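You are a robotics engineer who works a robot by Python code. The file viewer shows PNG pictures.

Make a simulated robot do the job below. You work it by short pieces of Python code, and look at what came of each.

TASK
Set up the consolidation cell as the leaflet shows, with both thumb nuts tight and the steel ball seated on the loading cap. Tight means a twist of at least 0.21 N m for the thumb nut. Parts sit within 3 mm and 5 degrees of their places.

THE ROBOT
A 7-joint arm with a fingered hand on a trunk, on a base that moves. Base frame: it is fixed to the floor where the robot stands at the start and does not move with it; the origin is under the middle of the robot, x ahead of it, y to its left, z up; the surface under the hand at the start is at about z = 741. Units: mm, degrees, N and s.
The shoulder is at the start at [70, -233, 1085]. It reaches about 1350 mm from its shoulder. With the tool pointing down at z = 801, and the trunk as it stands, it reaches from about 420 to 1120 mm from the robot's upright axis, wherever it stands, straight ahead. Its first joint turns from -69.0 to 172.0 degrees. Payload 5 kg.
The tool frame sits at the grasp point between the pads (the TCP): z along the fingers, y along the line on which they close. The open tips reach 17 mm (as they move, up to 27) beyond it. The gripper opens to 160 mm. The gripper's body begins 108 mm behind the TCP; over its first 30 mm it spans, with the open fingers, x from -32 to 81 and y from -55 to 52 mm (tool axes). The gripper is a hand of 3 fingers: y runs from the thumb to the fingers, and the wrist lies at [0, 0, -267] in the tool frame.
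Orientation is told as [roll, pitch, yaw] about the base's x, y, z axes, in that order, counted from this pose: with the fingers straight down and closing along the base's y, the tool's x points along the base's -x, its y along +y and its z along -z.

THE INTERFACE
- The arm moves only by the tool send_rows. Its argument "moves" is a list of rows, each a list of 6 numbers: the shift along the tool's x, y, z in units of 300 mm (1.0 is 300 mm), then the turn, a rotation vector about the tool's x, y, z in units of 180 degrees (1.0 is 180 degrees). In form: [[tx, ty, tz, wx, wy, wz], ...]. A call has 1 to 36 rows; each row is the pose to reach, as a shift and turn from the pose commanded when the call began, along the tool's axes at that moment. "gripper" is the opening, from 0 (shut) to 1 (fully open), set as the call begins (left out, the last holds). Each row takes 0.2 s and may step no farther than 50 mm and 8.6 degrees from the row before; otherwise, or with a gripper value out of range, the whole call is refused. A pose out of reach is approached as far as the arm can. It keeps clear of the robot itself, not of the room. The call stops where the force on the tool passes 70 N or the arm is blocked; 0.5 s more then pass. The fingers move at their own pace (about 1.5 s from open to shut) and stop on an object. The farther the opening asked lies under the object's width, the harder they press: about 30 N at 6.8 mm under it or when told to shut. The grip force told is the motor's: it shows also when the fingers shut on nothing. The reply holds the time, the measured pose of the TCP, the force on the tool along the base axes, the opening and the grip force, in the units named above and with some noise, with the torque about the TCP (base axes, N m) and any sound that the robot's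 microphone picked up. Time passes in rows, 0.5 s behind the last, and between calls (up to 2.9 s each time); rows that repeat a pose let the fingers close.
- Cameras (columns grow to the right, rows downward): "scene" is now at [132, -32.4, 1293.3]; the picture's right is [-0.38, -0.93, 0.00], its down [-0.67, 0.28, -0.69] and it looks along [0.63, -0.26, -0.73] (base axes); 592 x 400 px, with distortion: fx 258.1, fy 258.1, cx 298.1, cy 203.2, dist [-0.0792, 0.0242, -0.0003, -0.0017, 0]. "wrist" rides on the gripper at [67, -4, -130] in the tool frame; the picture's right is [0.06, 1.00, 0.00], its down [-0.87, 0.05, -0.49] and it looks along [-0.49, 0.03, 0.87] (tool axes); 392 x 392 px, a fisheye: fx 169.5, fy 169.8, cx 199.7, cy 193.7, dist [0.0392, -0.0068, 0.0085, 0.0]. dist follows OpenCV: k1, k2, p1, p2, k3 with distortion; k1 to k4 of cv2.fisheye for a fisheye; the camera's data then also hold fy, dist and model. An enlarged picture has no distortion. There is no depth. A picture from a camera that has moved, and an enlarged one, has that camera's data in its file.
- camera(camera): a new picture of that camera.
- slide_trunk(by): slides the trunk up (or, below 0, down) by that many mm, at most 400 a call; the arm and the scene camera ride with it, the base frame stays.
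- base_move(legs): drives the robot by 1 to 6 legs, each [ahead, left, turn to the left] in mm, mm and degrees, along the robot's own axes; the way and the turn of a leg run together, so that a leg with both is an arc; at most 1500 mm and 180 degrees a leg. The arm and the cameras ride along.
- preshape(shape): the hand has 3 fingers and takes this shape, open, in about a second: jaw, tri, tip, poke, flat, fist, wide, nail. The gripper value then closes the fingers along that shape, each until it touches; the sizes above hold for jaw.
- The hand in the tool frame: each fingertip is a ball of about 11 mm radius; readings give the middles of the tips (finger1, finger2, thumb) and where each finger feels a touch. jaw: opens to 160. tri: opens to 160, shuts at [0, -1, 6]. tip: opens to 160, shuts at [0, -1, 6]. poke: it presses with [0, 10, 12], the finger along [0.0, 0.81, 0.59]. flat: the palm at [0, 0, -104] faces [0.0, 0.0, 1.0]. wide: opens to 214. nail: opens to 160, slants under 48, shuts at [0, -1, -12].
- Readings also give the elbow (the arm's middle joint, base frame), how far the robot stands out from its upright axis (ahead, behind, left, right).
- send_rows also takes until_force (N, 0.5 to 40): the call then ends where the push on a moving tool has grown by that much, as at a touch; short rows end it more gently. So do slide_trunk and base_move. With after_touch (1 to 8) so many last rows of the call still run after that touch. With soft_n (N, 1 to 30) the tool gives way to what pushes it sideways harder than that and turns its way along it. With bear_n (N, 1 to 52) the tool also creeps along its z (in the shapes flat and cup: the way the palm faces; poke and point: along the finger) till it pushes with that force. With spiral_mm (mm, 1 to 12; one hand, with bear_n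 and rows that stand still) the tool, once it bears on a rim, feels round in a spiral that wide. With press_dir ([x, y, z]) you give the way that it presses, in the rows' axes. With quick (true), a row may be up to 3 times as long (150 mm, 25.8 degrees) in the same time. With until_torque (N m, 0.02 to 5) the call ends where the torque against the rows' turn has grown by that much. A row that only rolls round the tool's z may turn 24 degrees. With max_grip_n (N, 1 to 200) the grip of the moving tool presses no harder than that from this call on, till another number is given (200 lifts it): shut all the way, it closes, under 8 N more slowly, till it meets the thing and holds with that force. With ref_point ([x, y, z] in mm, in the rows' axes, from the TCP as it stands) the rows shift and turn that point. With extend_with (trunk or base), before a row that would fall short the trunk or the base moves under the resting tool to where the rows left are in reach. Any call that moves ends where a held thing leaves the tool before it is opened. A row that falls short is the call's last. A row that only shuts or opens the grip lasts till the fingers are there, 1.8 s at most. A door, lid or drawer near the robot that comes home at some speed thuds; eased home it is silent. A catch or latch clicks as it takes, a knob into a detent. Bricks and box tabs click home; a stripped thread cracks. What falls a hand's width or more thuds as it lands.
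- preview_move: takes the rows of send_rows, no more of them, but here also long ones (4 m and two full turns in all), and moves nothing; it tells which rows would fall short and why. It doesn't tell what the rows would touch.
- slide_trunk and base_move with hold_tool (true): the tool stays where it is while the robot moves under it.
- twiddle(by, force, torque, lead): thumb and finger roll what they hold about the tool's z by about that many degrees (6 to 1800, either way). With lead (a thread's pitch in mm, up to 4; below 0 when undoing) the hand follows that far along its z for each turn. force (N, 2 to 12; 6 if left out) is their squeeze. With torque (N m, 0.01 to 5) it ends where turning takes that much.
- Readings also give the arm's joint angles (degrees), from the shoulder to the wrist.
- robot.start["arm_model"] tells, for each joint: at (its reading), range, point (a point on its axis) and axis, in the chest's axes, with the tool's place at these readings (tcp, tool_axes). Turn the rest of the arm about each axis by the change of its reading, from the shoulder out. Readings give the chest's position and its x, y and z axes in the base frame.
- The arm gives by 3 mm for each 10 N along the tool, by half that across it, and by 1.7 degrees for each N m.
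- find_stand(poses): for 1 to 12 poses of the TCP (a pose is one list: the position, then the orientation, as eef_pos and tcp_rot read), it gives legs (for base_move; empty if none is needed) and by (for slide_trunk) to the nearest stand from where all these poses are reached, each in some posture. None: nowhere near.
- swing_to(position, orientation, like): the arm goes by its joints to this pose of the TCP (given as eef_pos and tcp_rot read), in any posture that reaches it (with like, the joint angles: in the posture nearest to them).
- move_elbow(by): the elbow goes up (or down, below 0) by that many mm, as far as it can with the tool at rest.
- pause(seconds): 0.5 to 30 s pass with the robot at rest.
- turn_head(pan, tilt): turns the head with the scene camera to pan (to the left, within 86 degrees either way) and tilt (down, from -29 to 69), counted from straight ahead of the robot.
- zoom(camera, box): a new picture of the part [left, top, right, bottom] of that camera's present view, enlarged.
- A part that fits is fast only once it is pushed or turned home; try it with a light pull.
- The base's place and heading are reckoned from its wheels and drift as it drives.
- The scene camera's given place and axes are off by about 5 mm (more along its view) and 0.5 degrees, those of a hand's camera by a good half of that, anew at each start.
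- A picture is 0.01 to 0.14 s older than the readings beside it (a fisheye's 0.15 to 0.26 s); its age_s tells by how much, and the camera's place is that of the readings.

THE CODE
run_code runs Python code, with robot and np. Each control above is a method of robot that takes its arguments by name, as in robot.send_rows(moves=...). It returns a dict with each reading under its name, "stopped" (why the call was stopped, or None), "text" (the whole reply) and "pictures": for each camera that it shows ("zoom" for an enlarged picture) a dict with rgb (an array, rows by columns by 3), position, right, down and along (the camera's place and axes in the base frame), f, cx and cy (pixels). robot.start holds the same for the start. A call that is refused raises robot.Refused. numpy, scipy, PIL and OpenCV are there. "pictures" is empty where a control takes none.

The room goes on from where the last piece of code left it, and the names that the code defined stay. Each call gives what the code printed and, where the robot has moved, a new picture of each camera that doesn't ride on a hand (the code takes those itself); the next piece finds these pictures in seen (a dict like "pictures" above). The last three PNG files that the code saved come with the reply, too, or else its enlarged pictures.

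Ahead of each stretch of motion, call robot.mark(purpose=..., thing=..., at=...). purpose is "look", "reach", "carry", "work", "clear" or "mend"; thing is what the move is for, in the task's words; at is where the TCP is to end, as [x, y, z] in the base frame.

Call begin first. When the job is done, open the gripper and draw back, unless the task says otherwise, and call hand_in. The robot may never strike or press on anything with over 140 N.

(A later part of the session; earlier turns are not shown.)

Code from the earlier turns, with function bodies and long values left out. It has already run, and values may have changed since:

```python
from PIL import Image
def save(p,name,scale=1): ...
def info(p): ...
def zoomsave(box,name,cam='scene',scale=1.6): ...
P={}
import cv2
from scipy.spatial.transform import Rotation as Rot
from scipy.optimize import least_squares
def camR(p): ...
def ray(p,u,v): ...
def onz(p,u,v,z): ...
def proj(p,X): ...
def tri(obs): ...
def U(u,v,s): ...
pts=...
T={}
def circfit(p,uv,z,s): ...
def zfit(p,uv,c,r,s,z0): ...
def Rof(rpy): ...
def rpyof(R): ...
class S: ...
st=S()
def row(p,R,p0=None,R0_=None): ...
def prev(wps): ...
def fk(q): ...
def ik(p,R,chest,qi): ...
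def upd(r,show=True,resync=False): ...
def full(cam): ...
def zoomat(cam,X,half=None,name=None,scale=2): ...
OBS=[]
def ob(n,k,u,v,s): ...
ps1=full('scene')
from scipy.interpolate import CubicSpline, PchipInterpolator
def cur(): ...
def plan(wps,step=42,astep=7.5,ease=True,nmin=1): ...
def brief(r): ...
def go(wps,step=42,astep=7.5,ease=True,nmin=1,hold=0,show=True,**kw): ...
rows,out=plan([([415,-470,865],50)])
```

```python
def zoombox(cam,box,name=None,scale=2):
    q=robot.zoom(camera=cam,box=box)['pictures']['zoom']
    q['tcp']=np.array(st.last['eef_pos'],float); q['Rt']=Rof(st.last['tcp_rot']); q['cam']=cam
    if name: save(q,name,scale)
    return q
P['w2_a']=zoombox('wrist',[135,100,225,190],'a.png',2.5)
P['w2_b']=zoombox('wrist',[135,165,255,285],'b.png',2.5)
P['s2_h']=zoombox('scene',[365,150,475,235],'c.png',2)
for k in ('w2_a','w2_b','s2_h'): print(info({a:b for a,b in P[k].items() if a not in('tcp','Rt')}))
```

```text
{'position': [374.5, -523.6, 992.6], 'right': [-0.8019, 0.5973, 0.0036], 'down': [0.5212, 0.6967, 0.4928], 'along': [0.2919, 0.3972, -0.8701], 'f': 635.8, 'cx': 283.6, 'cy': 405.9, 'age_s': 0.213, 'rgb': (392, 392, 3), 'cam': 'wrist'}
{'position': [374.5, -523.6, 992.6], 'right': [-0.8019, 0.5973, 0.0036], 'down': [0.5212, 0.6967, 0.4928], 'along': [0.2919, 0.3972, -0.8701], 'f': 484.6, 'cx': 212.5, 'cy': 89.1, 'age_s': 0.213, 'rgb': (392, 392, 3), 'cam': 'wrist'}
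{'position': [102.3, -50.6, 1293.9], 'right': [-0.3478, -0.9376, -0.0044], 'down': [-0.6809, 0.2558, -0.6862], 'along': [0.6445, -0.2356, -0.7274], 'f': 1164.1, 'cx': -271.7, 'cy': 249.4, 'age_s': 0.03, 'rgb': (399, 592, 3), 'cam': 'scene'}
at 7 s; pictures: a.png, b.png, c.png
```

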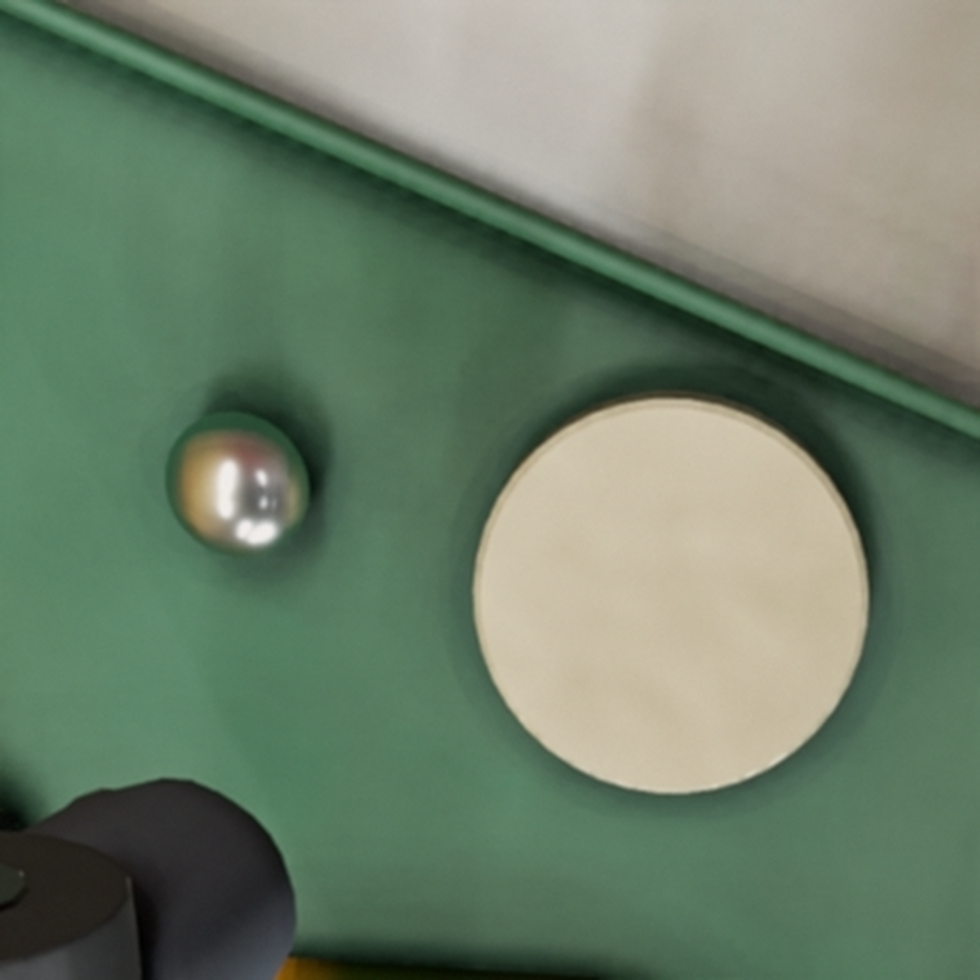

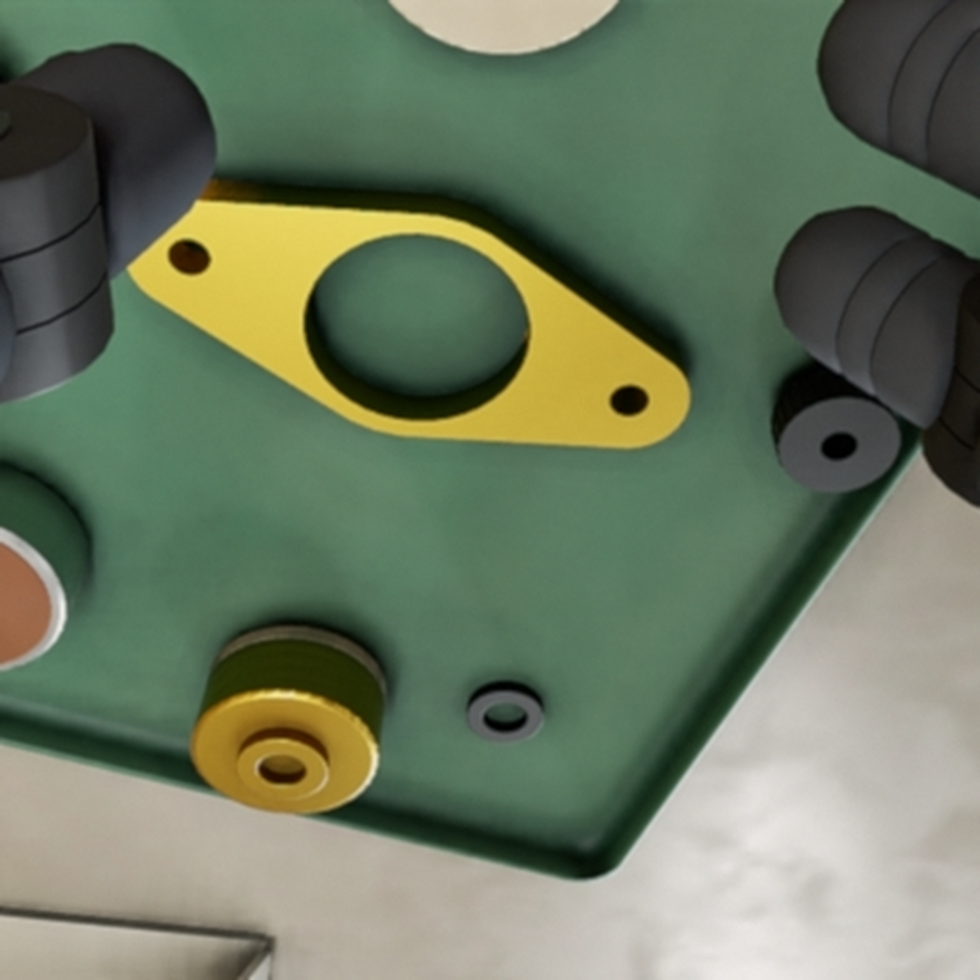

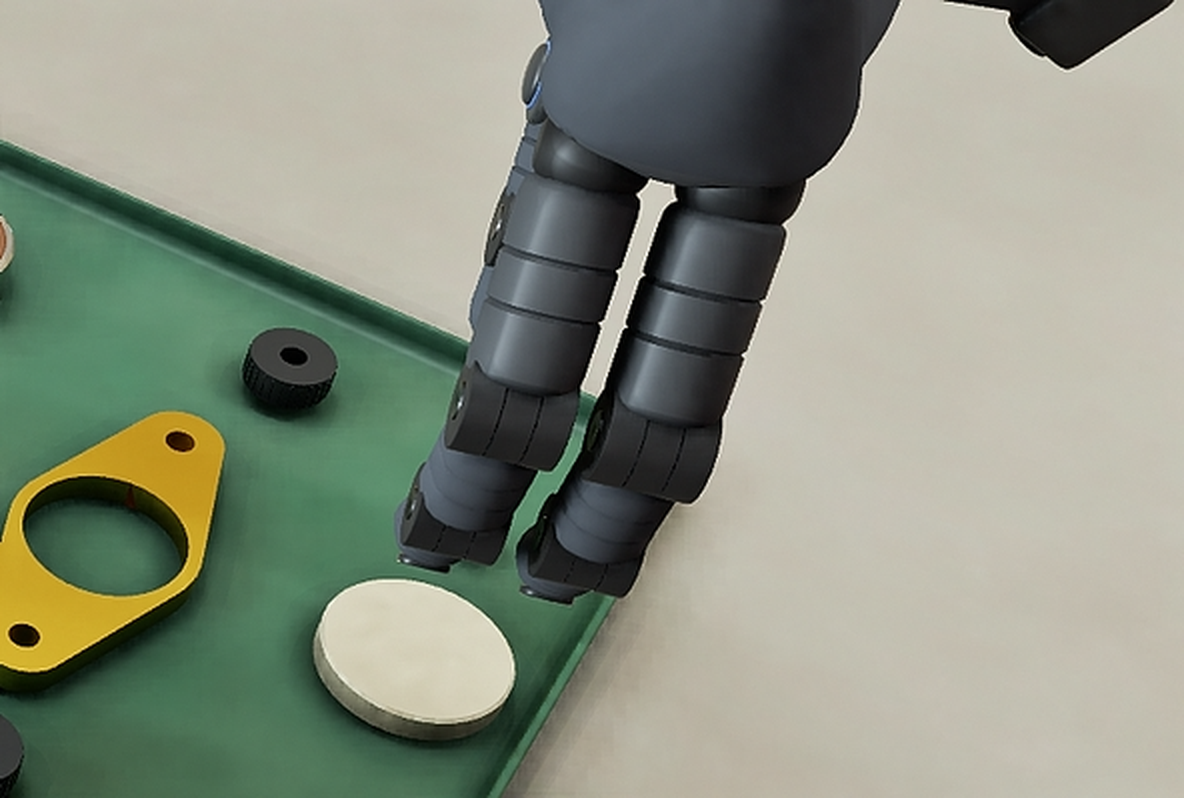

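```python
for n,k,a in [('h1','w2_b',(189,257)),('h2','w2_b',(629,400)),('n2','w2_b',(839,445)),('cap','w2_b',(282,766)),('wash','w2_b',(505,716)),('ball','w2_a',(237,482))]:
    ob(n,k,*a,2.5)
for n,a in [('h1',(179,441)),('h2',(23,635)),('n1',(293,356))]: ob(n,'s2_h',*a,2)
# start-frame pictures
for k_,n in [('studA_top','A'),('studB_top','B'),('studA_bot','Ab'),('studB_bot','Bb'),('p1_bot','p1b'),('p2_bot','p2b'),('p3_bot','p3b')]:
    ob(n,'b',*pts[k_][0],2); ob(n,'wb',*pts[k_][1],2.5)
for n,k,a in [('h1','t2',(646,147)),('h2','t2',(417,467)),('n2','t2',(348,646)),('n1','t3',(436,138)),('ball','t3',(709,377)),('cap','t1',(410,380)),('wash','t1',(290,665))]: ob(n,k,*a,2)
for k in ('b','t1','t2','t3'): P[k]['cam']='scene'; P[k]['old']=True
P['wb']['cam']='wrist'; P['wb']['old']=True
CAL={'scene':np.zeros(6),'wrist':np.zeros(6)}
def corr(p,e=None,extra=None,old=None):
    e=CAL[p['cam']] if e is None else e
    if extra is not None: e=e+extra
    Rc=camR(p); u_,_,vt=np.linalg.svd(Rc); Rc=u_@vt
    pos=np.array(p['position'],float)+Rc.T@e[:3]
    Rn=Rot.from_rotvec(np.radians(e[3:])).as_matrix().T@Rc
    if old is not None and p.get('old'):
        Rz=Rot.from_euler('z',old[2],degrees=True).as_matrix(); pos=Rz@pos+[old[0],old[1],0]; Rn=Rn@Rz.T
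    q=dict(p); q['position']=pos; q['right'],q['down'],q['along']=Rn; return q
COBS=[] # circle name, key, uv array
def cob(n,k,uv,s): COBS.append((n,k,np.array([U(u,v,s) for u,v in uv])))
cob('stone','w2_a',[(473,595),(530,456),(670,396),(810,456),(868,595),(810,737),(670,793),(530,735)],2.5)
cob('stone','t3',[(494,540),(520,488),(600,465),(700,495),(770,565),(782,610),(750,660),(680,680),(590,662),(520,607)],2)
cob('stone','s_t2',[(661,465),(690,418),(750,403),(830,427),(892,510),(865,560),(805,575),(720,552)],2)
cob('bore','w2_b',[(304,322),(340,256),(415,233),(495,260),(531,330),(495,396),(415,420),(338,393)],2.5)
cob('bore','t2',[(404,285),(430,230),(510,205),(600,228),(670,320),(640,380),(565,401),(470,375)],2)
C={'stone':np.array([415,-470,765,28.]),'bore':np.array([488,-408,765,25.])}
def rays(p,uv):
    d=np.c_[(uv[:,0]-p['cx'])/p['f'],(uv[:,1]-p['cy'])/p['f'],np.ones(len(uv))]@camR(p); return d
def cres(p,uv,c):
    d=rays(p,uv); o=np.array(p['position']); X=o+d*((c[2]-o[2])/d[:,2])[:,None]
    a=np.arctan2(X[:,1]-c[1],X[:,0]-c[0]); Y=np.c_[c[0]+c[3]*np.cos(a),c[1]+c[3]*np.sin(a),np.full(len(a),c[2])]
    Y2=np.c_[c[0]+c[3]*np.cos(a+.01),c[1]+c[3]*np.sin(a+.01),np.full(len(a),c[2])]
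    y=proj(p,Y); t=proj(p,Y2)-y; t/=np.linalg.norm(t,axis=1)[:,None]; e=uv-y
    return e[:,0]*t[:,1]-e[:,1]*t[:,0]
def gid(p): return (p['cam'],tuple(np.round(p['position'],0)))
def BA(cons=None,verbose=True):
    global OLD,GE
    names=list(dict.fromkeys(o[0] for o in OBS)); cn=list(dict.fromkeys(o[0] for o in COBS))
    keys=list(dict.fromkeys([o[1] for o in OBS]+[o[1] for o in COBS])); gs=list(dict.fromkeys(gid(P[k]) for k in keys))
    x0=np.r_[CAL['scene'],CAL['wrist'],np.zeros(3),np.zeros(6*len(gs)),np.concatenate([T[n] for n in names]),np.concatenate([C[n] for n in cn])]
    def un(x):
        i=15+6*len(gs); G={g:x[15+6*j:21+6*j] for j,g in enumerate(gs)}
        Tn={n:x[i+3*j:i+3*j+3] for j,n in enumerate(names)}; i+=3*len(names)
        Cn={n:x[i+4*j:i+4*j+4] for j,n in enumerate(cn)}
        return G,Tn,Cn
    def f(x,det=False):
        G,Tn,Cn=un(x); cal={'scene':x[:6],'wrist':x[6:12]}
        Q={k:corr(P[k],cal[P[k]['cam']],G[gid(P[k])],x[12:15]) for k in keys}
        res=[x[:6]/[5,5,8,.5,.5,.5],x[6:12]/[2.5,2.5,3.5,.3,.3,.3],x[12:15]/[2,2,.3]]+[G[g]/[.25,.25,.25,.06,.06,.06] for g in gs]
        for n,k,u,v in OBS:
            e=(proj(Q[k],Tn[n])[0]-[u,v]); res.append(e/(1.0 if n.endswith('b') else 0.5))
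            if det and np.abs(e).max()>1: print('  ',n,k,e)
        for n,k,uv in COBS:
            e=cres(Q[k],uv,Cn[n]); res.append(e/0.7*min(1,np.sqrt(10/len(e))))
            if det and np.sqrt((e**2).mean())>.7: print('  ',n,k,np.sqrt((e**2).mean()))
        if cons: res.append(np.array(cons(Tn,Cn)))
        return np.concatenate(res)
    r=least_squares(f,x0,loss='soft_l1',f_scale=2,x_scale='jac',max_nfev=40); x=r.x
    G,Tn,Cn=un(x); T.update(Tn); C.update(Cn); CAL['scene']=x[:6]; CAL['wrist']=x[6:12]; OLD=x[12:15]; GE=G
    sd=np.sqrt(np.diag(np.linalg.inv(r.jac.T@r.jac))); Gs,Ts,Cs=un(sd)
    f(x,True)
    if verbose:
        print('cost',r.cost,'scene',x[:6],sd[:6],'\nwrist',x[6:12],sd[6:12],'old',OLD)
        for n in names: print(n,T[n],Ts[n])
        for n in cn: print(n,C[n],Cs[n])
def cons(Tn,Cn):
    return [*((Tn['A']-Tn['Ab'])[:2]/.3),*((Tn['B']-Tn['Bb'])[:2]/.3),(Tn['A'][2]-Tn['B'][2])/.2,(Tn['h1'][2]-Tn['h2'][2])/.2,(Tn['n1'][2]-Tn['n2'][2])/.3,
      *[(Tn[k][2]-Tn['Ab'][2])/.3 for k in('Bb','p1b','p2b','p3b')],(np.linalg.norm(Tn['A']-Tn['B'])-np.linalg.norm(Tn['h1']-Tn['h2']))/.2,
      *(((Tn['h1']+Tn['h2'])/2-Cn['bore'][:3])/.2)]
BA(cons)
```

```text
Ab w1_cell [-1.12 -1.14]
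cost 20.85067339426988 scene [ 2.21 -0.97 -8.33  0.12  0.28 -0.07] [2.08 2.71 3.13 0.16 0.13 0.11] 
wrist [ 1.37  0.3   1.95 -0.14  0.3  -0.07] [1.34 1.75 2.79 0.14 0.12 0.11] old [0.27 0.38 0.25]
A [739.37  38.38 836.39] [1.26 1.3  3.13]
B [662.95 -32.22 836.38] [1.19 1.16 3.12]
Ab [739.72  38.64 780.59] [1.3  1.31 3.17]
Bb [663.11 -31.97 780.54] [1.22 1.18 3.17]
p1b [733.65   2.13 780.52] [1.3  1.26 3.18]
p2b [703.09  35.08 780.58] [1.35 1.31 3.18]
p3b [670.02   4.81 780.55] [1.31 1.25 3.17]
h1 [ 512.74 -455.65  767.4 ] [1.09 0.93 3.05]
h2 [ 458.51 -366.91  767.47] [1.21 0.99 3.04]
n1 [ 530.2  -509.21  772.4 ] [1.11 1.09 3.04]
n2 [ 425.07 -330.17  772.46] [1.3  1.06 3.02]
ball [ 450.89 -523.57  766.43] [1.21 1.06 3.1 ]
cap [ 592.94 -333.75  785.38] [1.   0.83 3.1 ]
wash [ 552.8  -289.67  760.51] [1.09 0.89 3.1 ]
stone [ 413.84 -474.51  765.58   28.22] [1.28 1.08 3.04 0.11]
bore [ 485.54 -411.3   767.42   25.39] [1.14 0.95 3.05 0.11]
at 7 s; pictures: none, as the robot has not moved
```

```python
def cp(k):
    p=P[k]; return corr(p,None,GE.get(gid(p)),OLD)
def line_tri(k1,uv1,s1,k2,uv2,s2):
    # horizontal line seen in two pictures -> height, two points
    def f(z):
        a=[onz(cp(k1),*U(*p,s1),z[0]) for p in uv1]; b=[onz(cp(k2),*U(*p,s2),z[0]) for p in uv2]
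        d=(a[1]-a[0])[:2]; d/=np.linalg.norm(d); return [d[0]*(q-a[0])[1]-d[1]*(q-a[0])[0] for q in b]
    z=least_squares(f,[765.]).x[0]; return z,[onz(cp(k1),*U(*p,s1),z) for p in uv1]
print(line_tri('w2_a',[(20,8),(970,413)],2.5,'s_t2',[(1090,285),(800,780)],2))
a,b=[onz(cp('w2_a'),*U(*p,2.5),768) for p in [(20,22),(970,428)]]; print(a,b)
d=(b-a)[:2]/np.linalg.norm((b-a)[:2]); nrm=np.array([d[1],-d[0]]); 
if nrm@(C['stone'][:2]-a[:2])<0: nrm=-nrm
RIM_R=(a[:2],nrm); print('stone to rim',nrm@(C['stone'][:2]-a[:2]),nrm)
rb=np.linalg.norm(T['ball']-cp('w2_a')['position'])*np.arccos(ray(cp('w2_a'),*U(167,475,2.5))@ray(cp('w2_a'),*U(309,490,2.5)))/2; print('ball r',rb)
for yaw in range(30,75,5):
    R=Rof([0,0,yaw]); out=[]
    for w in (62,66):
        c=np.r_[C['stone'][:2],0]+R@np.array([0,-1.5,0])
        tips=[c+R@np.array(t) for t in ([15,w/2+11,0],[-15,w/2+11,0],[0,-w/2-11,0])]
        out+=[min(nrm@(t[:2]-a[:2]) for t in tips)-11,min(np.linalg.norm(t[:2]-T['ball'][:2]) for t in tips)-11-rb]
    print(yaw,np.array(out))
```

```text
(np.float64(771.4585957552648), [array([ 431.37, -576.84,  771.46]), array([ 365.93, -472.76,  771.46])])
[ 433.35 -576.75  768.  ] [ 366.8  -470.37  768.  ]
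stone to rim 37.67729921895071 [0.85 0.53]
ball r 9.278753391291252
30 [13.12 -1.2  13.19 -3.02]
35 [ 9.6  -2.2   9.49 -4.19]
40 [ 6.2  -2.11  5.93 -4.07]
45 [ 2.97 -0.93  2.52 -2.71]
50 [-0.09  1.14 -0.71 -0.35]
55 [-2.94  3.87 -3.72  2.68]
60 [-5.57  7.03 -6.51  6.13]
65 [-7.95 10.48 -9.04  9.84]
70 [-10.07  14.11 -11.3   13.69]
at 7 s; pictures: none, as the robot has not moved
```

```python
def toolcam(p):
    q=corr(p); Rt=p.get('Rt'); t=p.get('tcp')
    q['position']=Rt.T@(q['position']-t); q['right'],q['down'],q['along']=camR(q)@Rt; return q
def onplane(p,u,v,ax,val):
    d=ray(p,u,v); o=np.array(p['position'],float); return o+d*(val-o[ax])/d[ax]
P['w2'].update(cam='wrist',tcp=P['w2_a']['tcp'],Rt=P['w2_a']['Rt'])
tc=toolcam(P['w2']); print(tc['position'])
print('thumb distal joint',onplane(tc,*U(315,459,2.5),0,12),'mid',onplane(tc,*U(187,515,2.5),0,14))
print('f1 distal joint',onplane(tc,*U(700,432,2.5),0,27),'mid',onplane(tc,*U(800,495,2.5),0,29))
im=cv2.resize(P['w2_b']['rgb'],None,fx=2.5,fy=2.5,interpolation=cv2.INTER_CUBIC)
def sphere_outline(p,c,r):
    o=np.array(p['position']); d=np.array(c,float)-o; D=np.linalg.norm(d); d/=D
    a=np.cross(d,[1,0,0.3]); a/=np.linalg.norm(a); b=np.cross(d,a); th=np.linspace(0,2*np.pi,60)
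    return proj(p,np.array(c)-d*r*r/D+r*np.sqrt(1-r*r/D/D)*(np.outer(np.cos(th),a)+np.outer(np.sin(th),b)))
def draw(im,uv,s,col=(255,0,0),closed=True):
    cv2.polylines(im,[np.round(((uv+.5)*s-.5)*16).astype(np.int32)],closed,col,1,cv2.LINE_AA,4)
for t in st.last['fingertips']: draw(im,sphere_outline(toolcam(P['w2_b']),t,11),2.5)
Image.fromarray(im).save('a.png')
q=zoombox('wrist',[50,150,170,270],'b.png',2.5)
q=zoombox('wrist',[225,140,345,260],'c.png',2.5)
```

```text
[  65.69   -2.25 -126.25]
thumb distal joint [ 12.   -51.31 -22.88] mid [ 14.   -71.77 -57.66]
f1 distal joint [ 27.    57.88 -21.93] mid [ 29.    66.52 -59.21]
at 7 s; pictures: a.png, b.png, c.png
```

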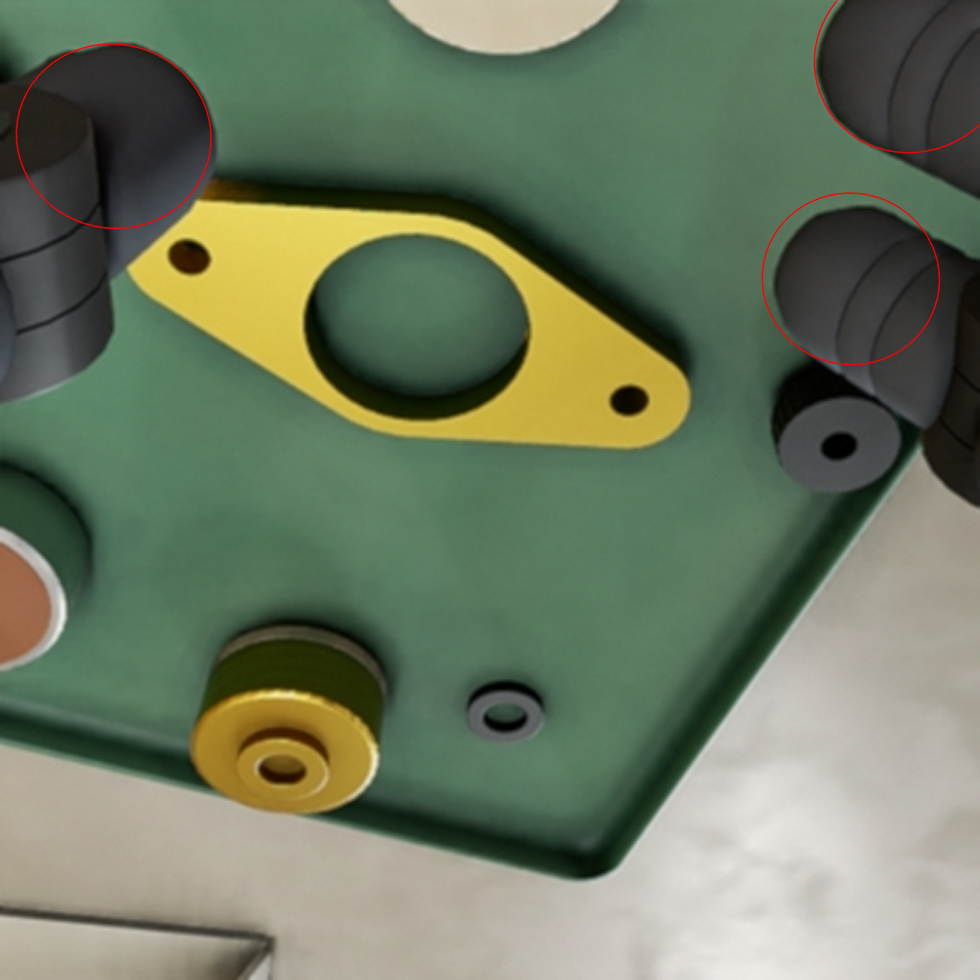

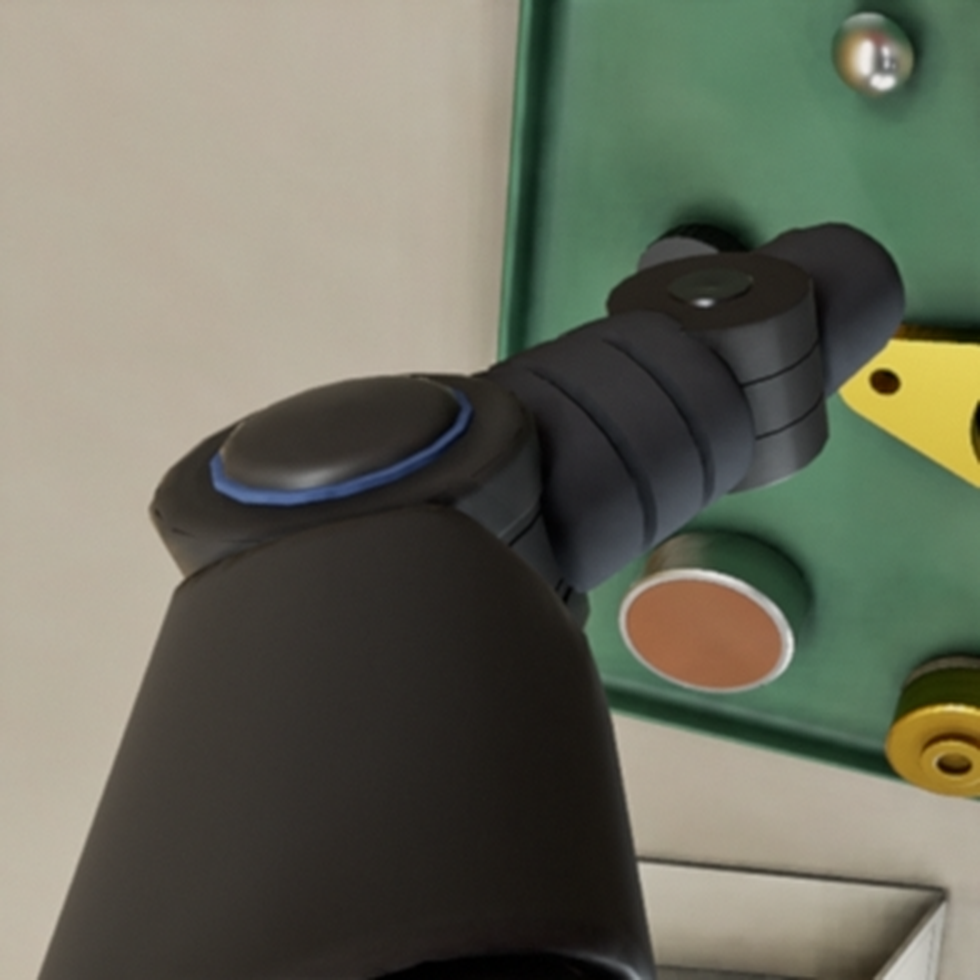

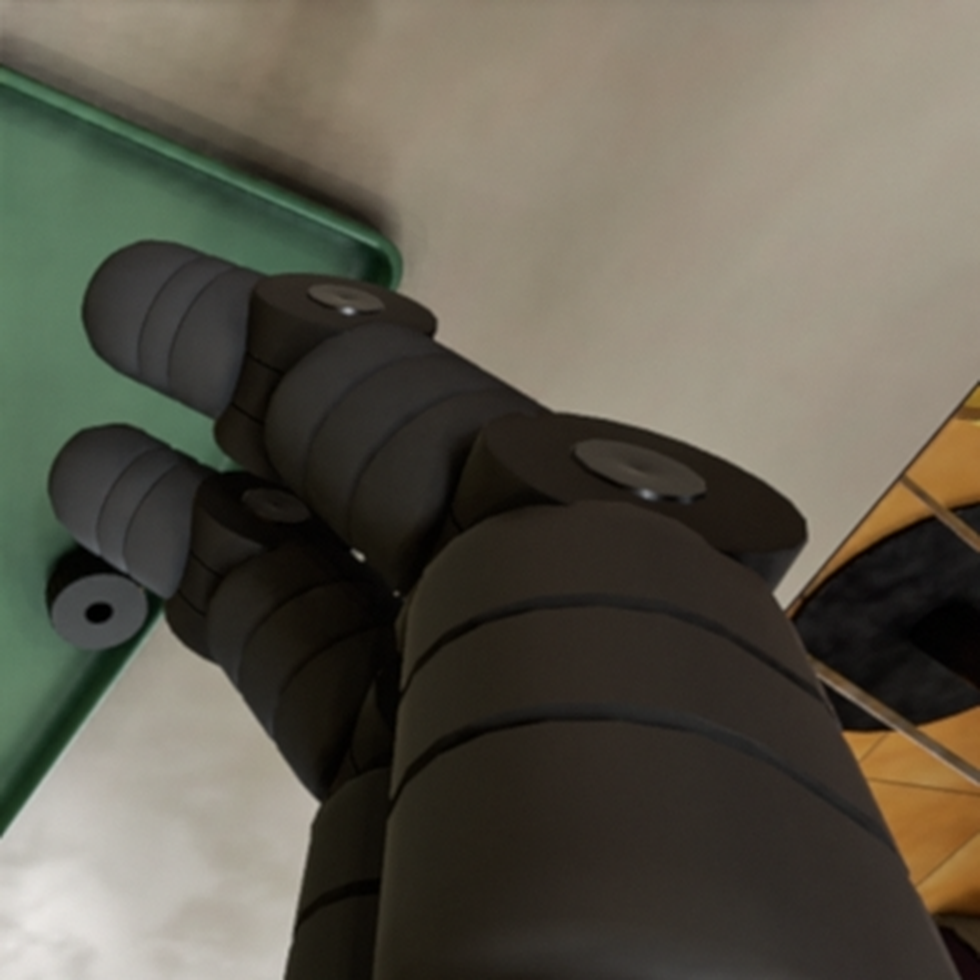

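```python
best=[]
for yaw in range(36,72,2):
    R=Rof([0,0,yaw])
    for dx in (0,-2,-3,-4,-5,-6):
        for dy in np.arange(-3,3.1,.5):
            for w in np.arange(54,68,1.):
                c=np.r_[C['stone'][:2],0]+R@np.array([dx,dy,0])
                tips=[(c+R@np.array(t))[:2] for t in ([15,w/2+10.8,0],[-15,w/2+10.8,0],[0,-w/2-12,0])]; rr=[11,11,11.7]
                cr=min(nrm@(t-a[:2])-r_ for t,r_ in zip(tips,rr))
                cb=min(np.linalg.norm(t-T['ball'][:2])-r_-rb for t,r_ in zip(tips,rr))
                cs=min(np.linalg.norm(t-C['stone'][:2])-r_+.3-28.2 for t,r_ in zip(tips,rr))
                best.append((min(cr,cb-.5,cs),yaw,dx,dy,w,cr,cb,cs))
best=np.array(best)
for dx in (0,-2,-3,-4,-5,-6):
    B_=best[best[:,2]==dx]; print(B_[np.argmax(B_[:,0])])
```

```text
[ 1.12 48.    0.   -1.   56.    1.85  1.62  1.4 ]
[ 2.03 50.   -2.   -0.5  59.    2.03  2.88  2.45]
[ 2.69 50.   -3.   -0.5  60.    2.83  3.19  3.01]
[ 3.09 50.   -4.    0.   61.    3.47  3.9   3.09]
[ 3.69 50.   -5.    0.5  63.    3.96  4.28  3.69]
[ 4.21 50.   -6.    0.   63.    5.06  4.71  4.31]
at 7 s; pictures: none, as the robot has not moved
```

```python
R=Rof([0,0,50]); c=np.r_[C['stone'][:2],803]+R@np.array([-3,-.5,0])
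r=go([(c,50)],step=30,gripper=60/160)
P['w3_a']=zoombox('wrist',[130,115,265,250],'a.png',2.5)
P['w3']=full('wrist'); P['w3'].update(cam='wrist',tcp=P['w3_a']['tcp'],Rt=P['w3_a']['Rt'])
def circ3(c,n=90,r=None,z=None):
    th=np.linspace(0,2*np.pi,n,endpoint=False); r=c[3] if r is None else r; z=c[2] if z is None else z
    return np.c_[c[0]+r*np.cos(th),c[1]+r*np.sin(th),np.full(n,z)]
def big(p,s): return cv2.resize(p['rgb'],None,fx=s,fy=s,interpolation=cv2.INTER_CUBIC)
im=big(P['w3_a'],2.5); q=corr(P['w3_a'])
draw(im,proj(q,circ3(C['stone'])),2.5); draw(im,sphere_outline(q,T['ball'],rb),2.5)
for t in st.last['fingertips']: draw(im,sphere_outline(toolcam(P['w3_a']),t,11),2.5)
Image.fromarray(im).save('a.png')
```

```text
4 rows
{'stopped': None, 'time_s': 8.3, 'eef_pos': [415.5, -472.9, 803.1], 'tcp_rot': [0.0, -0.1, 50.2], 'contact_force': [0.2, -0.6, -0.2], 'moment': [0.06, -0.02, 0.03], 'width': 58.8, 'grasp_force': 0.0, 'fingertips': [[15.4, 40.0, 7.6], [-15.3, 40.0, 6.5], [0.0, -41.1, 5.3]], "joints allow a turn about the tool's z of": [170.0, -170.0]}
  q [127.8, 46.7, -128.0, 129.8, -67.5, 13.4, 3.9] chest [-20.3, -1.0, 1083.2]
at 8 s; pictures: scene, a.png
```

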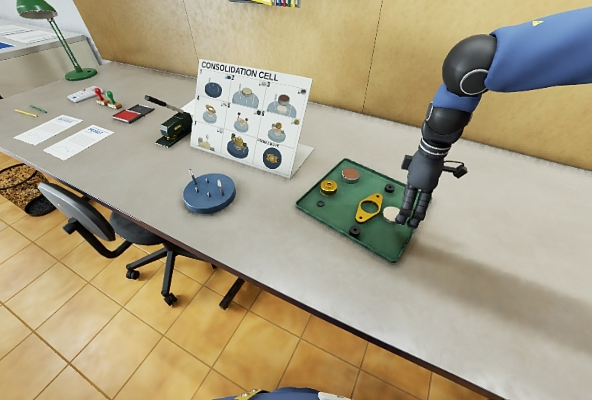

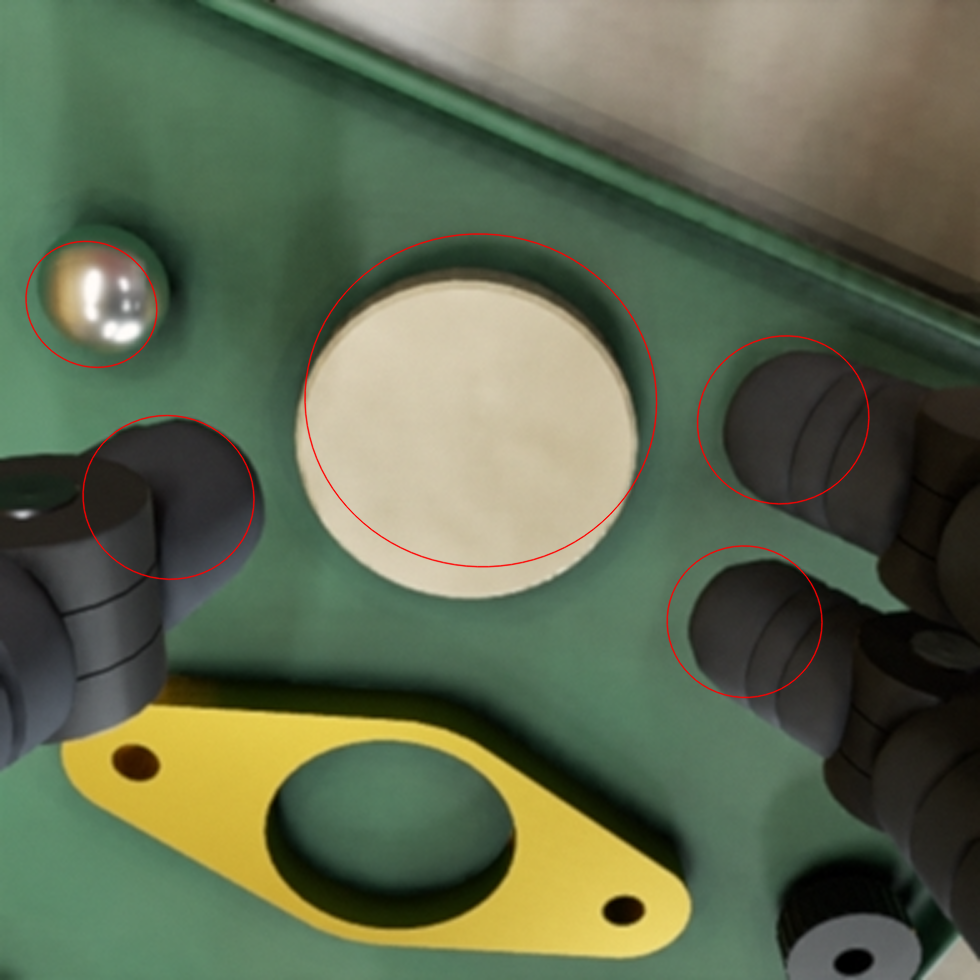

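```python
print(info({a:b for a,b in P['w3_a'].items() if a not in('tcp','Rt')}))
for n in ('h1','h2','n2','ball'): print(n,(proj(q,T[n])[0]+.5)*2.5-.5)
P['s3']=zoombox('scene',[350,180,440,245],'b.png',2)
im=big(P['s3'],2); qs=corr(P['s3'])
draw(im,proj(qs,circ3(C['stone'])),2); draw(im,sphere_outline(qs,T['ball'],rb),2); draw(im,proj(qs,circ3(C['bore'])),2)
p_,R_=cur()
for t in st.last['fingertips']: draw(im,sphere_outline(qs,p_+R_@np.array(t),11),2)
Image.fromarray(im).save('b.png')
P['w3_b']=zoombox('wrist',[130,115,265,250],'c.png',2.5)
print(st.last['text'])
```

```text
{'position': [373.6, -525.9, 933.3], 'right': [-0.8066, 0.5911, 0.0004], 'down': [0.5143, 0.7016, 0.4932], 'along': [0.2912, 0.398, -0.8699], 'f': 437.2, 'cx': 202.9, 'cy': 231.3, 'age_s': 0.228, 'rgb': (392, 392, 3), 'cam': 'wrist'}
h1 [127.48 776.78]
h2 [615.77 922.97]
n2 [845.21 974.15]
ball [ 92.2  304.73]
time_s: 8.3
eef_pos: [415.5, -472.9, 803.1]
tcp_rot: [0.0, -0.1, 50.2]
contact_force: [0.2, -0.6, -0.2]
moment: [0.06, -0.02, 0.03]
width: 58.8
grasp_force: 0.0
shape: jaw
fingertips: [[15.4, 40.0, 7.6], [-15.3, 40.0, 6.5], [0.0, -41.1, 5.3]]
joint angles: [127.8, 46.7, -128.0, 129.8, -67.5, 13.4, 3.9]
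elbow: [101.0, -727.5, 1315.3]
joints allow a turn about the tool's z of: [170.0, -170.0]
trunk travel left (down, up): [-475.0, 465.0]
robot x, y, heading: [-24.0, 0.6, -23.3]
stands out: [679.0, 280.0, 280.0, 724.0]
chest position: [-20.3, -1.0, 1083.2]
chest axes: [[0.9188, -0.3948, -0.0037], [0.3948, 0.9187, 0.0044], [0.0017, -0.0055, 1.0]]
head pan, tilt: [2.9, 46.5]
at 8 s; pictures: b.png, c.png
```

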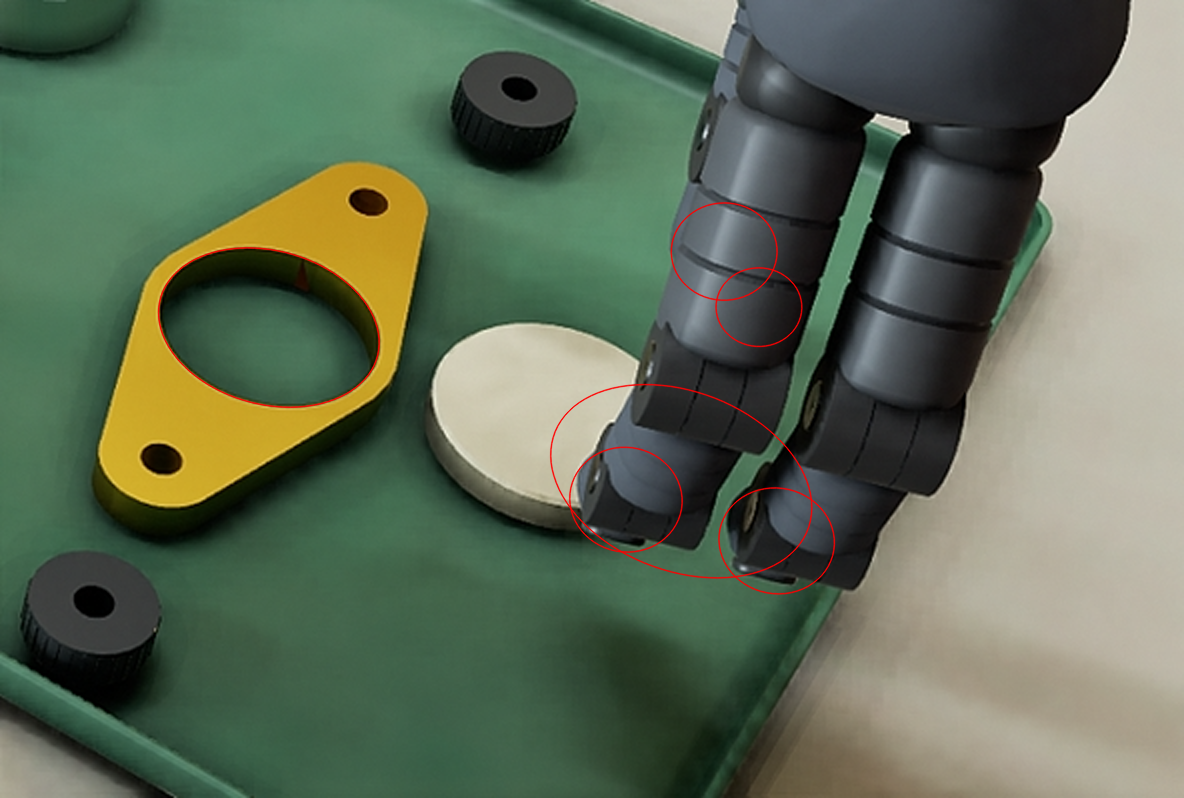

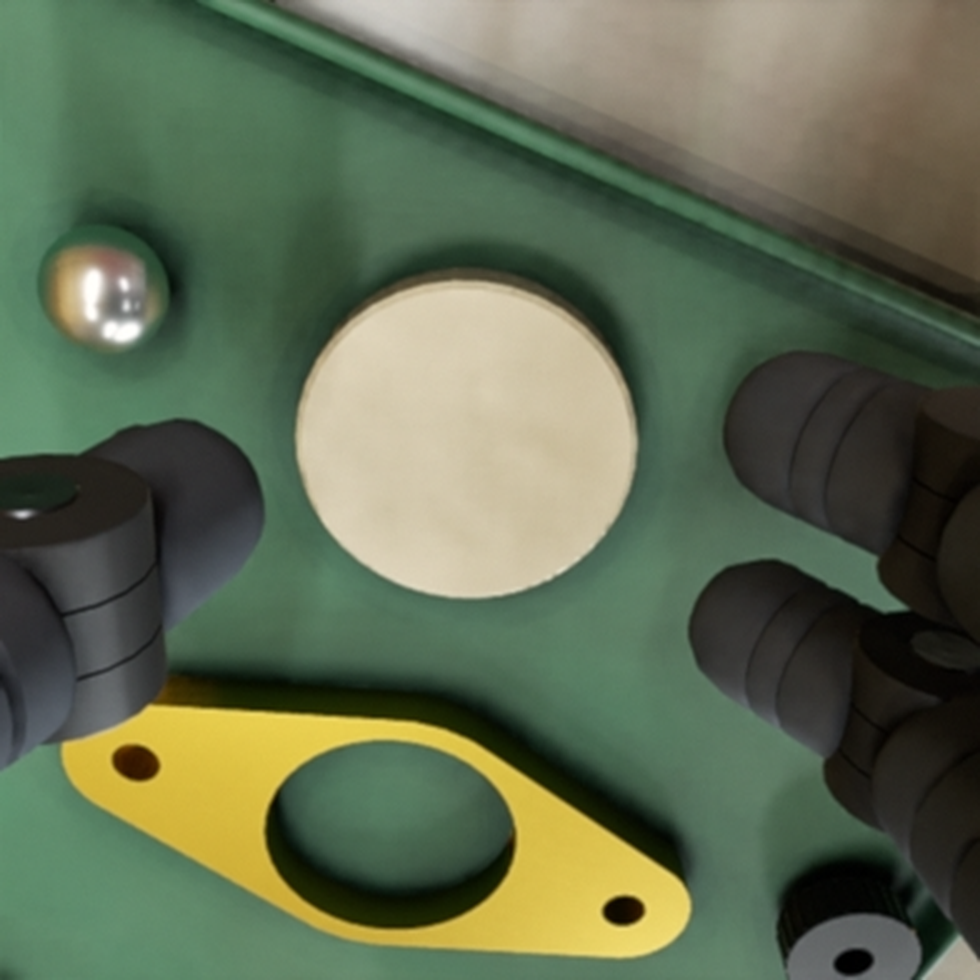

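```python
r=upd(robot.pause(seconds=1.0),show=False); brief(r)
P['w4_a']=zoombox('wrist',[130,125,275,270],'a.png',2.5)
P['s4']=zoombox('scene',[350,180,440,245],'b.png',2)
```

```text
{'stopped': None, 'time_s': 9.3, 'eef_pos': [415.6, -473.0, 803.3], 'tcp_rot': [0.0, -0.1, 50.2], 'contact_force': [-0.2, 0.1, 0.4], 'mean force': [-0.1, -0.07, -0.24], 'moment': [-0.03, -0.03, 0.01], 'width': 58.8, 'grasp_force': 0.1, 'fingertips': [[15.4, 40.0, 7.6], [-15.3, 40.0, 6.5], [0.0, -41.1, 5.3]]}
  q [127.8, 46.7, -128.1, 129.8, -67.5, 13.4, 3.8] chest [-20.3, -1.0, 1083.1]
at 9 s; pictures: scene, a.png, b.png
```

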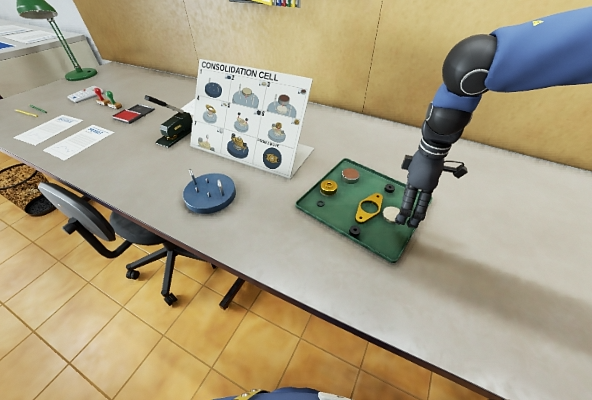

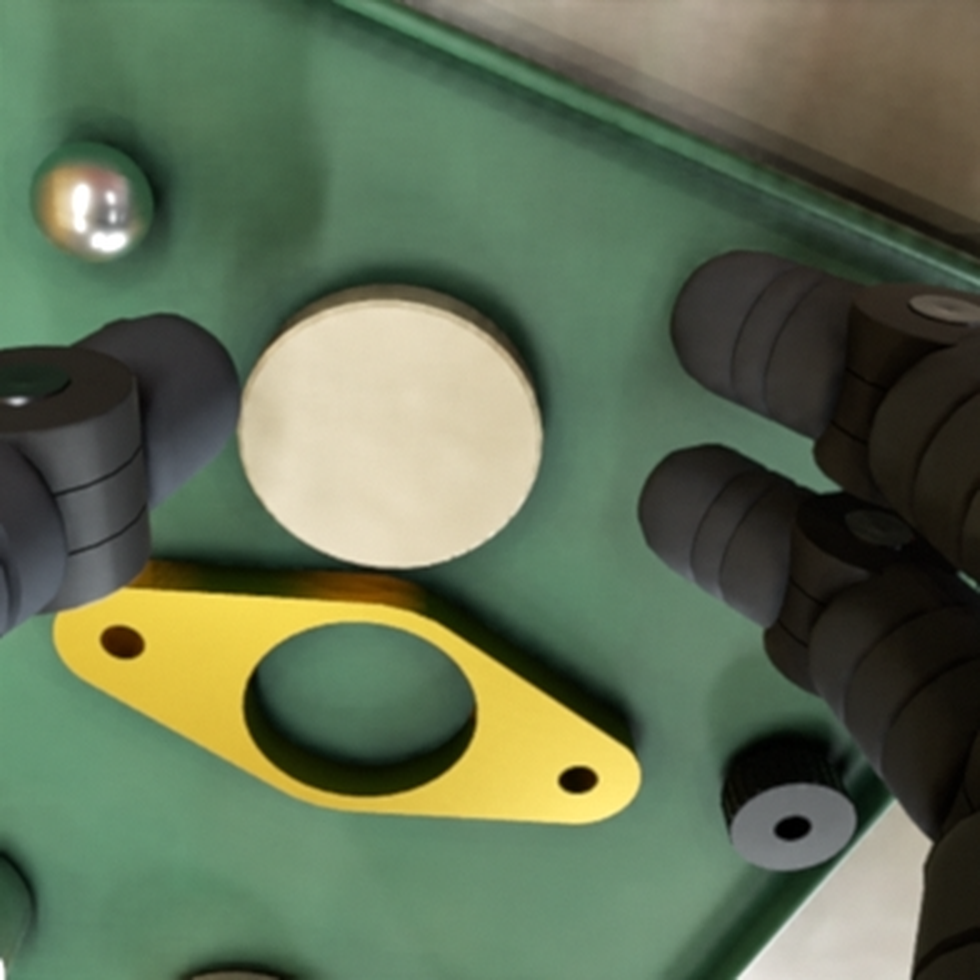

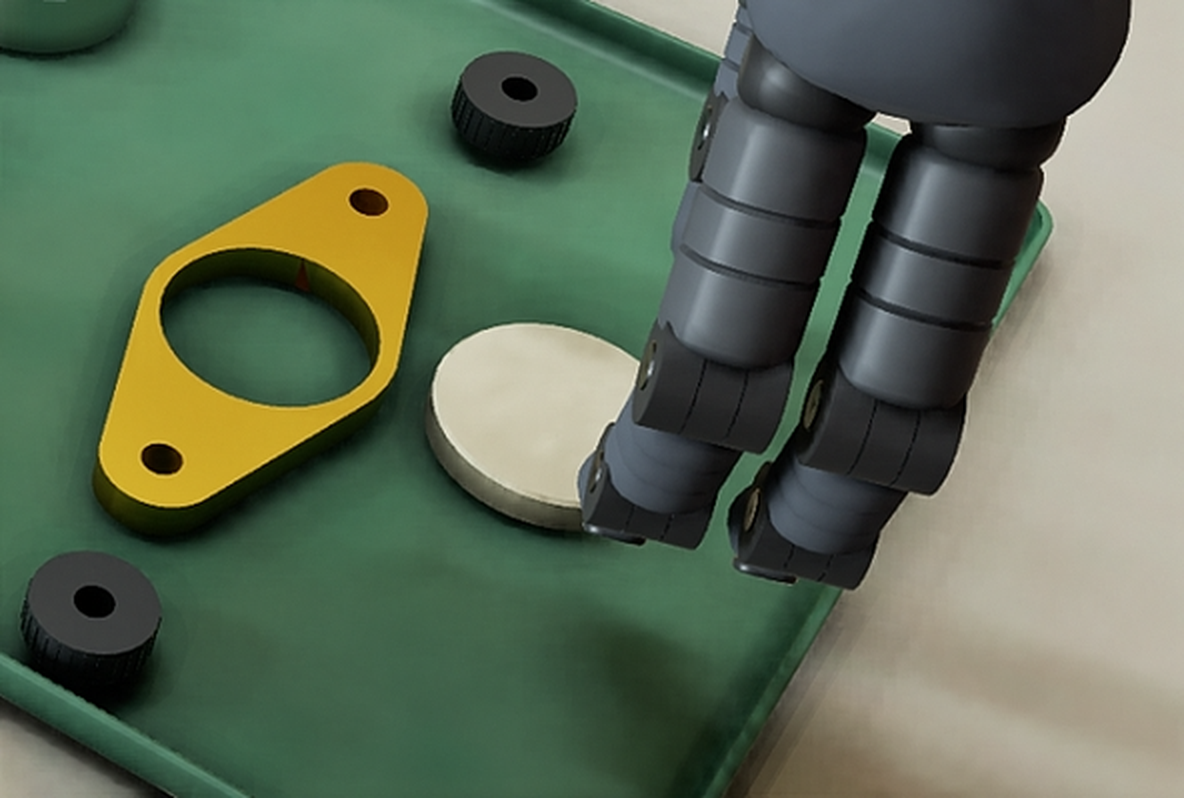

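```python
from scipy.ndimage import map_coordinates, gaussian_filter
def edges(p,q,c,arc=(0,360),w=4,n=72,sig=0.8,minc=6,sign=None):
    """subpixel edge points near the projected horizontal circle c; q = corrected camera"""
    img=np.stack([gaussian_filter(p['rgb'][...,i].astype(float),sig) for i in range(3)],-1)
    arcs=arc if isinstance(arc,list) else [arc]
    th=np.radians(np.concatenate([np.arange(a0,a1,360/n) for a0,a1 in arcs]))
    mk=lambda t,r:proj(q,np.c_[c[0]+r*np.cos(t),c[1]+r*np.sin(t),np.full(len(t),c[2])])
    y=mk(th,c[3]); t=mk(th+.01,c[3])-y; t/=np.linalg.norm(t,axis=1)[:,None]; nn=np.c_[t[:,1],-t[:,0]]
    o=mk(th,c[3]+.5)-y; nn*=np.sign((o*nn).sum(1))[:,None]
    s=np.arange(-w,w+.01,.25); out=[]
    for yi,ni in zip(y,nn):
        L=yi+np.outer(s,ni)
        if L.min()<1 or L[:,0].max()>img.shape[1]-2 or L[:,1].max()>img.shape[0]-2: continue
        pr=np.stack([map_coordinates(img[...,i],[L[:,1],L[:,0]],order=3,prefilter=False) for i in range(3)],-1)
        G=np.gradient(pr,.25,axis=0); g=np.linalg.norm(G,axis=1)
        if sign: g=g*(np.sign(G.sum(1))==sign)
        j=np.argmax(g)
        if 0<j<len(s)-1 and g[j]>minc:
            dj=.5*(g[j-1]-g[j+1])/(g[j-1]-2*g[j]+g[j+1]); out.append(yi+ni*(s[j]+.25*dj))
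    return np.array(out)
def fitc(q,uv,c,free=(0,1,3)):
    c=np.array(c,float); free=list(free)
    def f(x):
        cc=c.copy(); cc[free]=x; return cres(q,uv,cc)
    r=least_squares(f,c[free],loss='cauchy',f_scale=.4); c[free]=r.x; return c,r.fun
def refine(k,c,arc=(0,360),free=(0,1,3),w=4,q=None,**kw):
    q=corr(P[k]) if q is None else q
    for ww in (w,min(w,2.5),2):
        uv=edges(P[k],q,c,arc,ww,**kw); c,e=fitc(q,uv,c,free)
    return c,uv[np.abs(e)<.8],e
def uvs(l,s): return np.array([U(*a_,s) for a_ in l])
q=corr(P['w4_a'])
c0,_=fitc(q,uvs([(238,432),(390,298),(543,432),(392,568)],2.5),C['stone']); c1,uv,e=refine('w4_a',c0,sign=-1); print(c1,len(uv),e.std())
COBS.append(('stone2','w4_a',uv)); C['stone2']=c1
c2,uv,e=refine('s4',c1,arc=(-30,190),sign=-1,w=6); print(c2,len(uv),e.std()); COBS.append(('stone2','s4',uv))
for n,a_ in [('h1',(122,641)),('h2',(578,779)),('n2',(792,827)),('ball',(93,202))]: ob(n,'w4_a',*a_,2.5)
for n,a_ in [('h1',(368,201)),('h2',(162,458)),('n2',(94,601)),('n1',(519,88))]: ob(n,'s4',*a_,2)
c0,_=fitc(q,uvs([(244,705),(360,622),(478,710),(362,796)],2.5),C['bore']); c1,uv,e=refine('w4_a',c0,sign=1); print(c1,len(uv),e.std()); COBS.append(('bore','w4_a',uv))
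c1,uv,e=refine('s4',C['bore'],sign=1); print(c1,len(uv),e.std()); COBS.append(('bore','s4',uv))
def cons2(Tn,Cn): return cons(Tn,Cn)+[(Cn['stone'][2]-Cn['stone2'][2])/.1,(Cn['stone'][3]-Cn['stone2'][3])/.15]
BA(cons2)
```

```text
[ 438.12 -458.86  765.58   28.36] 71 0.21874752994922778
[ 439.97 -460.07  765.58   28.01] 39 0.09318410041667366
[ 484.18 -410.69  767.42   25.43] 72 0.07578779746264662
[ 485.5  -411.39  767.42   25.38] 72 0.06388249331272657
   Ab w1_cell [-1.16 -1.14]
cost 32.818122259362795 scene [ 2.62 -0.75 -7.53  0.11  0.3  -0.09] [2.04 2.64 3.08 0.15 0.12 0.1 ] 
wrist [ 0.73  0.65  2.61 -0.05  0.3  -0.03] [1.28 1.73 2.83 0.13 0.11 0.11] old [0.21 0.22 0.27]
A [739.23  37.76 835.48] [1.24 1.21 3.16]
B [662.81 -32.86 835.51] [1.17 1.08 3.15]
Ab [739.55  38.01 779.69] [1.27 1.22 3.19]
Bb [662.95 -32.62 779.67] [1.19 1.1  3.19]
p1b [733.46   1.49 779.62] [1.27 1.17 3.21]
p2b [702.91  34.44 779.69] [1.32 1.22 3.2 ]
p3b [669.83   4.17 779.67] [1.28 1.16 3.19]
h1 [ 512.4  -455.9   767.25] [1.05 0.91 3.08]
h2 [ 458.1  -367.18  767.41] [1.16 0.97 3.06]
n1 [ 529.69 -509.23  772.41] [1.05 1.05 3.07]
n2 [ 424.68 -330.45  772.48] [1.24 1.03 3.05]
ball [ 450.47 -523.55  766.53] [1.17 1.03 3.1 ]
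cap [ 592.52 -334.13  785.06] [0.99 0.82 3.12]
wash [ 552.41 -290.12  760.2 ] [1.06 0.86 3.12]
stone [ 413.46 -474.52  765.9    28.14] [1.22 1.06 3.06 0.1 ]
bore [ 485.19 -411.51  767.31   25.34] [1.1  0.93 3.07 0.09]
stone2 [ 439.2  -459.71  765.96   28.11] [1.19 1.02 3.06 0.11]
at 9 s; pictures: none, as the robot has not moved
```

```python
im=big(P['w4_a'],2.5); q=corr(P['w4_a'])
draw(im,proj(q,circ3(C['stone2'])),2.5); draw(im,sphere_outline(q,T['ball'],rb),2.5); draw(im,proj(q,circ3(C['bore'])),2.5)
for t in st.last['fingertips']: draw(im,sphere_outline(toolcam(P['w4_a']),t,11),2.5)
Image.fromarray(im).save('a.png')
print(refine('w4_a',C['stone2'],sign=-1)[0],GE[gid(P['w4_a'])])
pl=[onz(q,*U(*a_,2.5),767.3) for a_ in [(150,588),(360,602),(400,607),(430,618),(620,737),(640,775),(53,620)]]; print(np.array(pl))
def segd(t,a_,b_):
    d=b_-a_; s=np.clip((t-a_)@d/(d@d),0,1); return np.linalg.norm(t-a_-s*d)
for yaw in range(20,60,5):
    R=Rof([0,0,yaw]); w=62
    c=np.r_[C['stone2'][:2],0]+R@np.array([0,-1,0])
    tips=[(c+R@np.array(t))[:2] for t in ([15,w/2+10.8,0],[-15,w/2+10.8,0],[0,-w/2-12,0])]
    print(yaw,np.array([min(segd(t,pl[i][:2],pl[i+1][:2]) for i in range(5))-11.5 for t in tips]),np.linalg.norm(tips[2]-T['ball'][:2])-21)
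```

```text
[ 438.49 -459.35  765.96   28.19] [-0.45  0.14  0.19 -0.01 -0.08 -0.01]
[[ 497.19 -462.31  767.3 ]
 [ 465.5  -434.75  767.3 ]
 [ 459.76 -428.98  767.3 ]
 [ 456.55 -423.14  767.3 ]
 [ 442.73 -372.01  767.3 ]
 [ 445.27 -359.36  767.3 ]
 [ 518.91 -468.19  767.3 ]]
20 [33.2   3.31 45.92] 1.8124517762096204
25 [36.56  7.   42.48] 4.061581994517891
30 [39.76 10.76 38.91] 6.887224161192126
35 [42.76 14.55 35.23] 10.114505271999938
40 [45.55 18.34 31.47] 13.610391768747562
45 [48.18 22.1  27.66] 17.278570345271987
50 [50.7  25.81 23.82] 21.049813092502426
55 [53.09 29.43 19.99] 24.873600020755077
at 9 s; pictures: a.png
```

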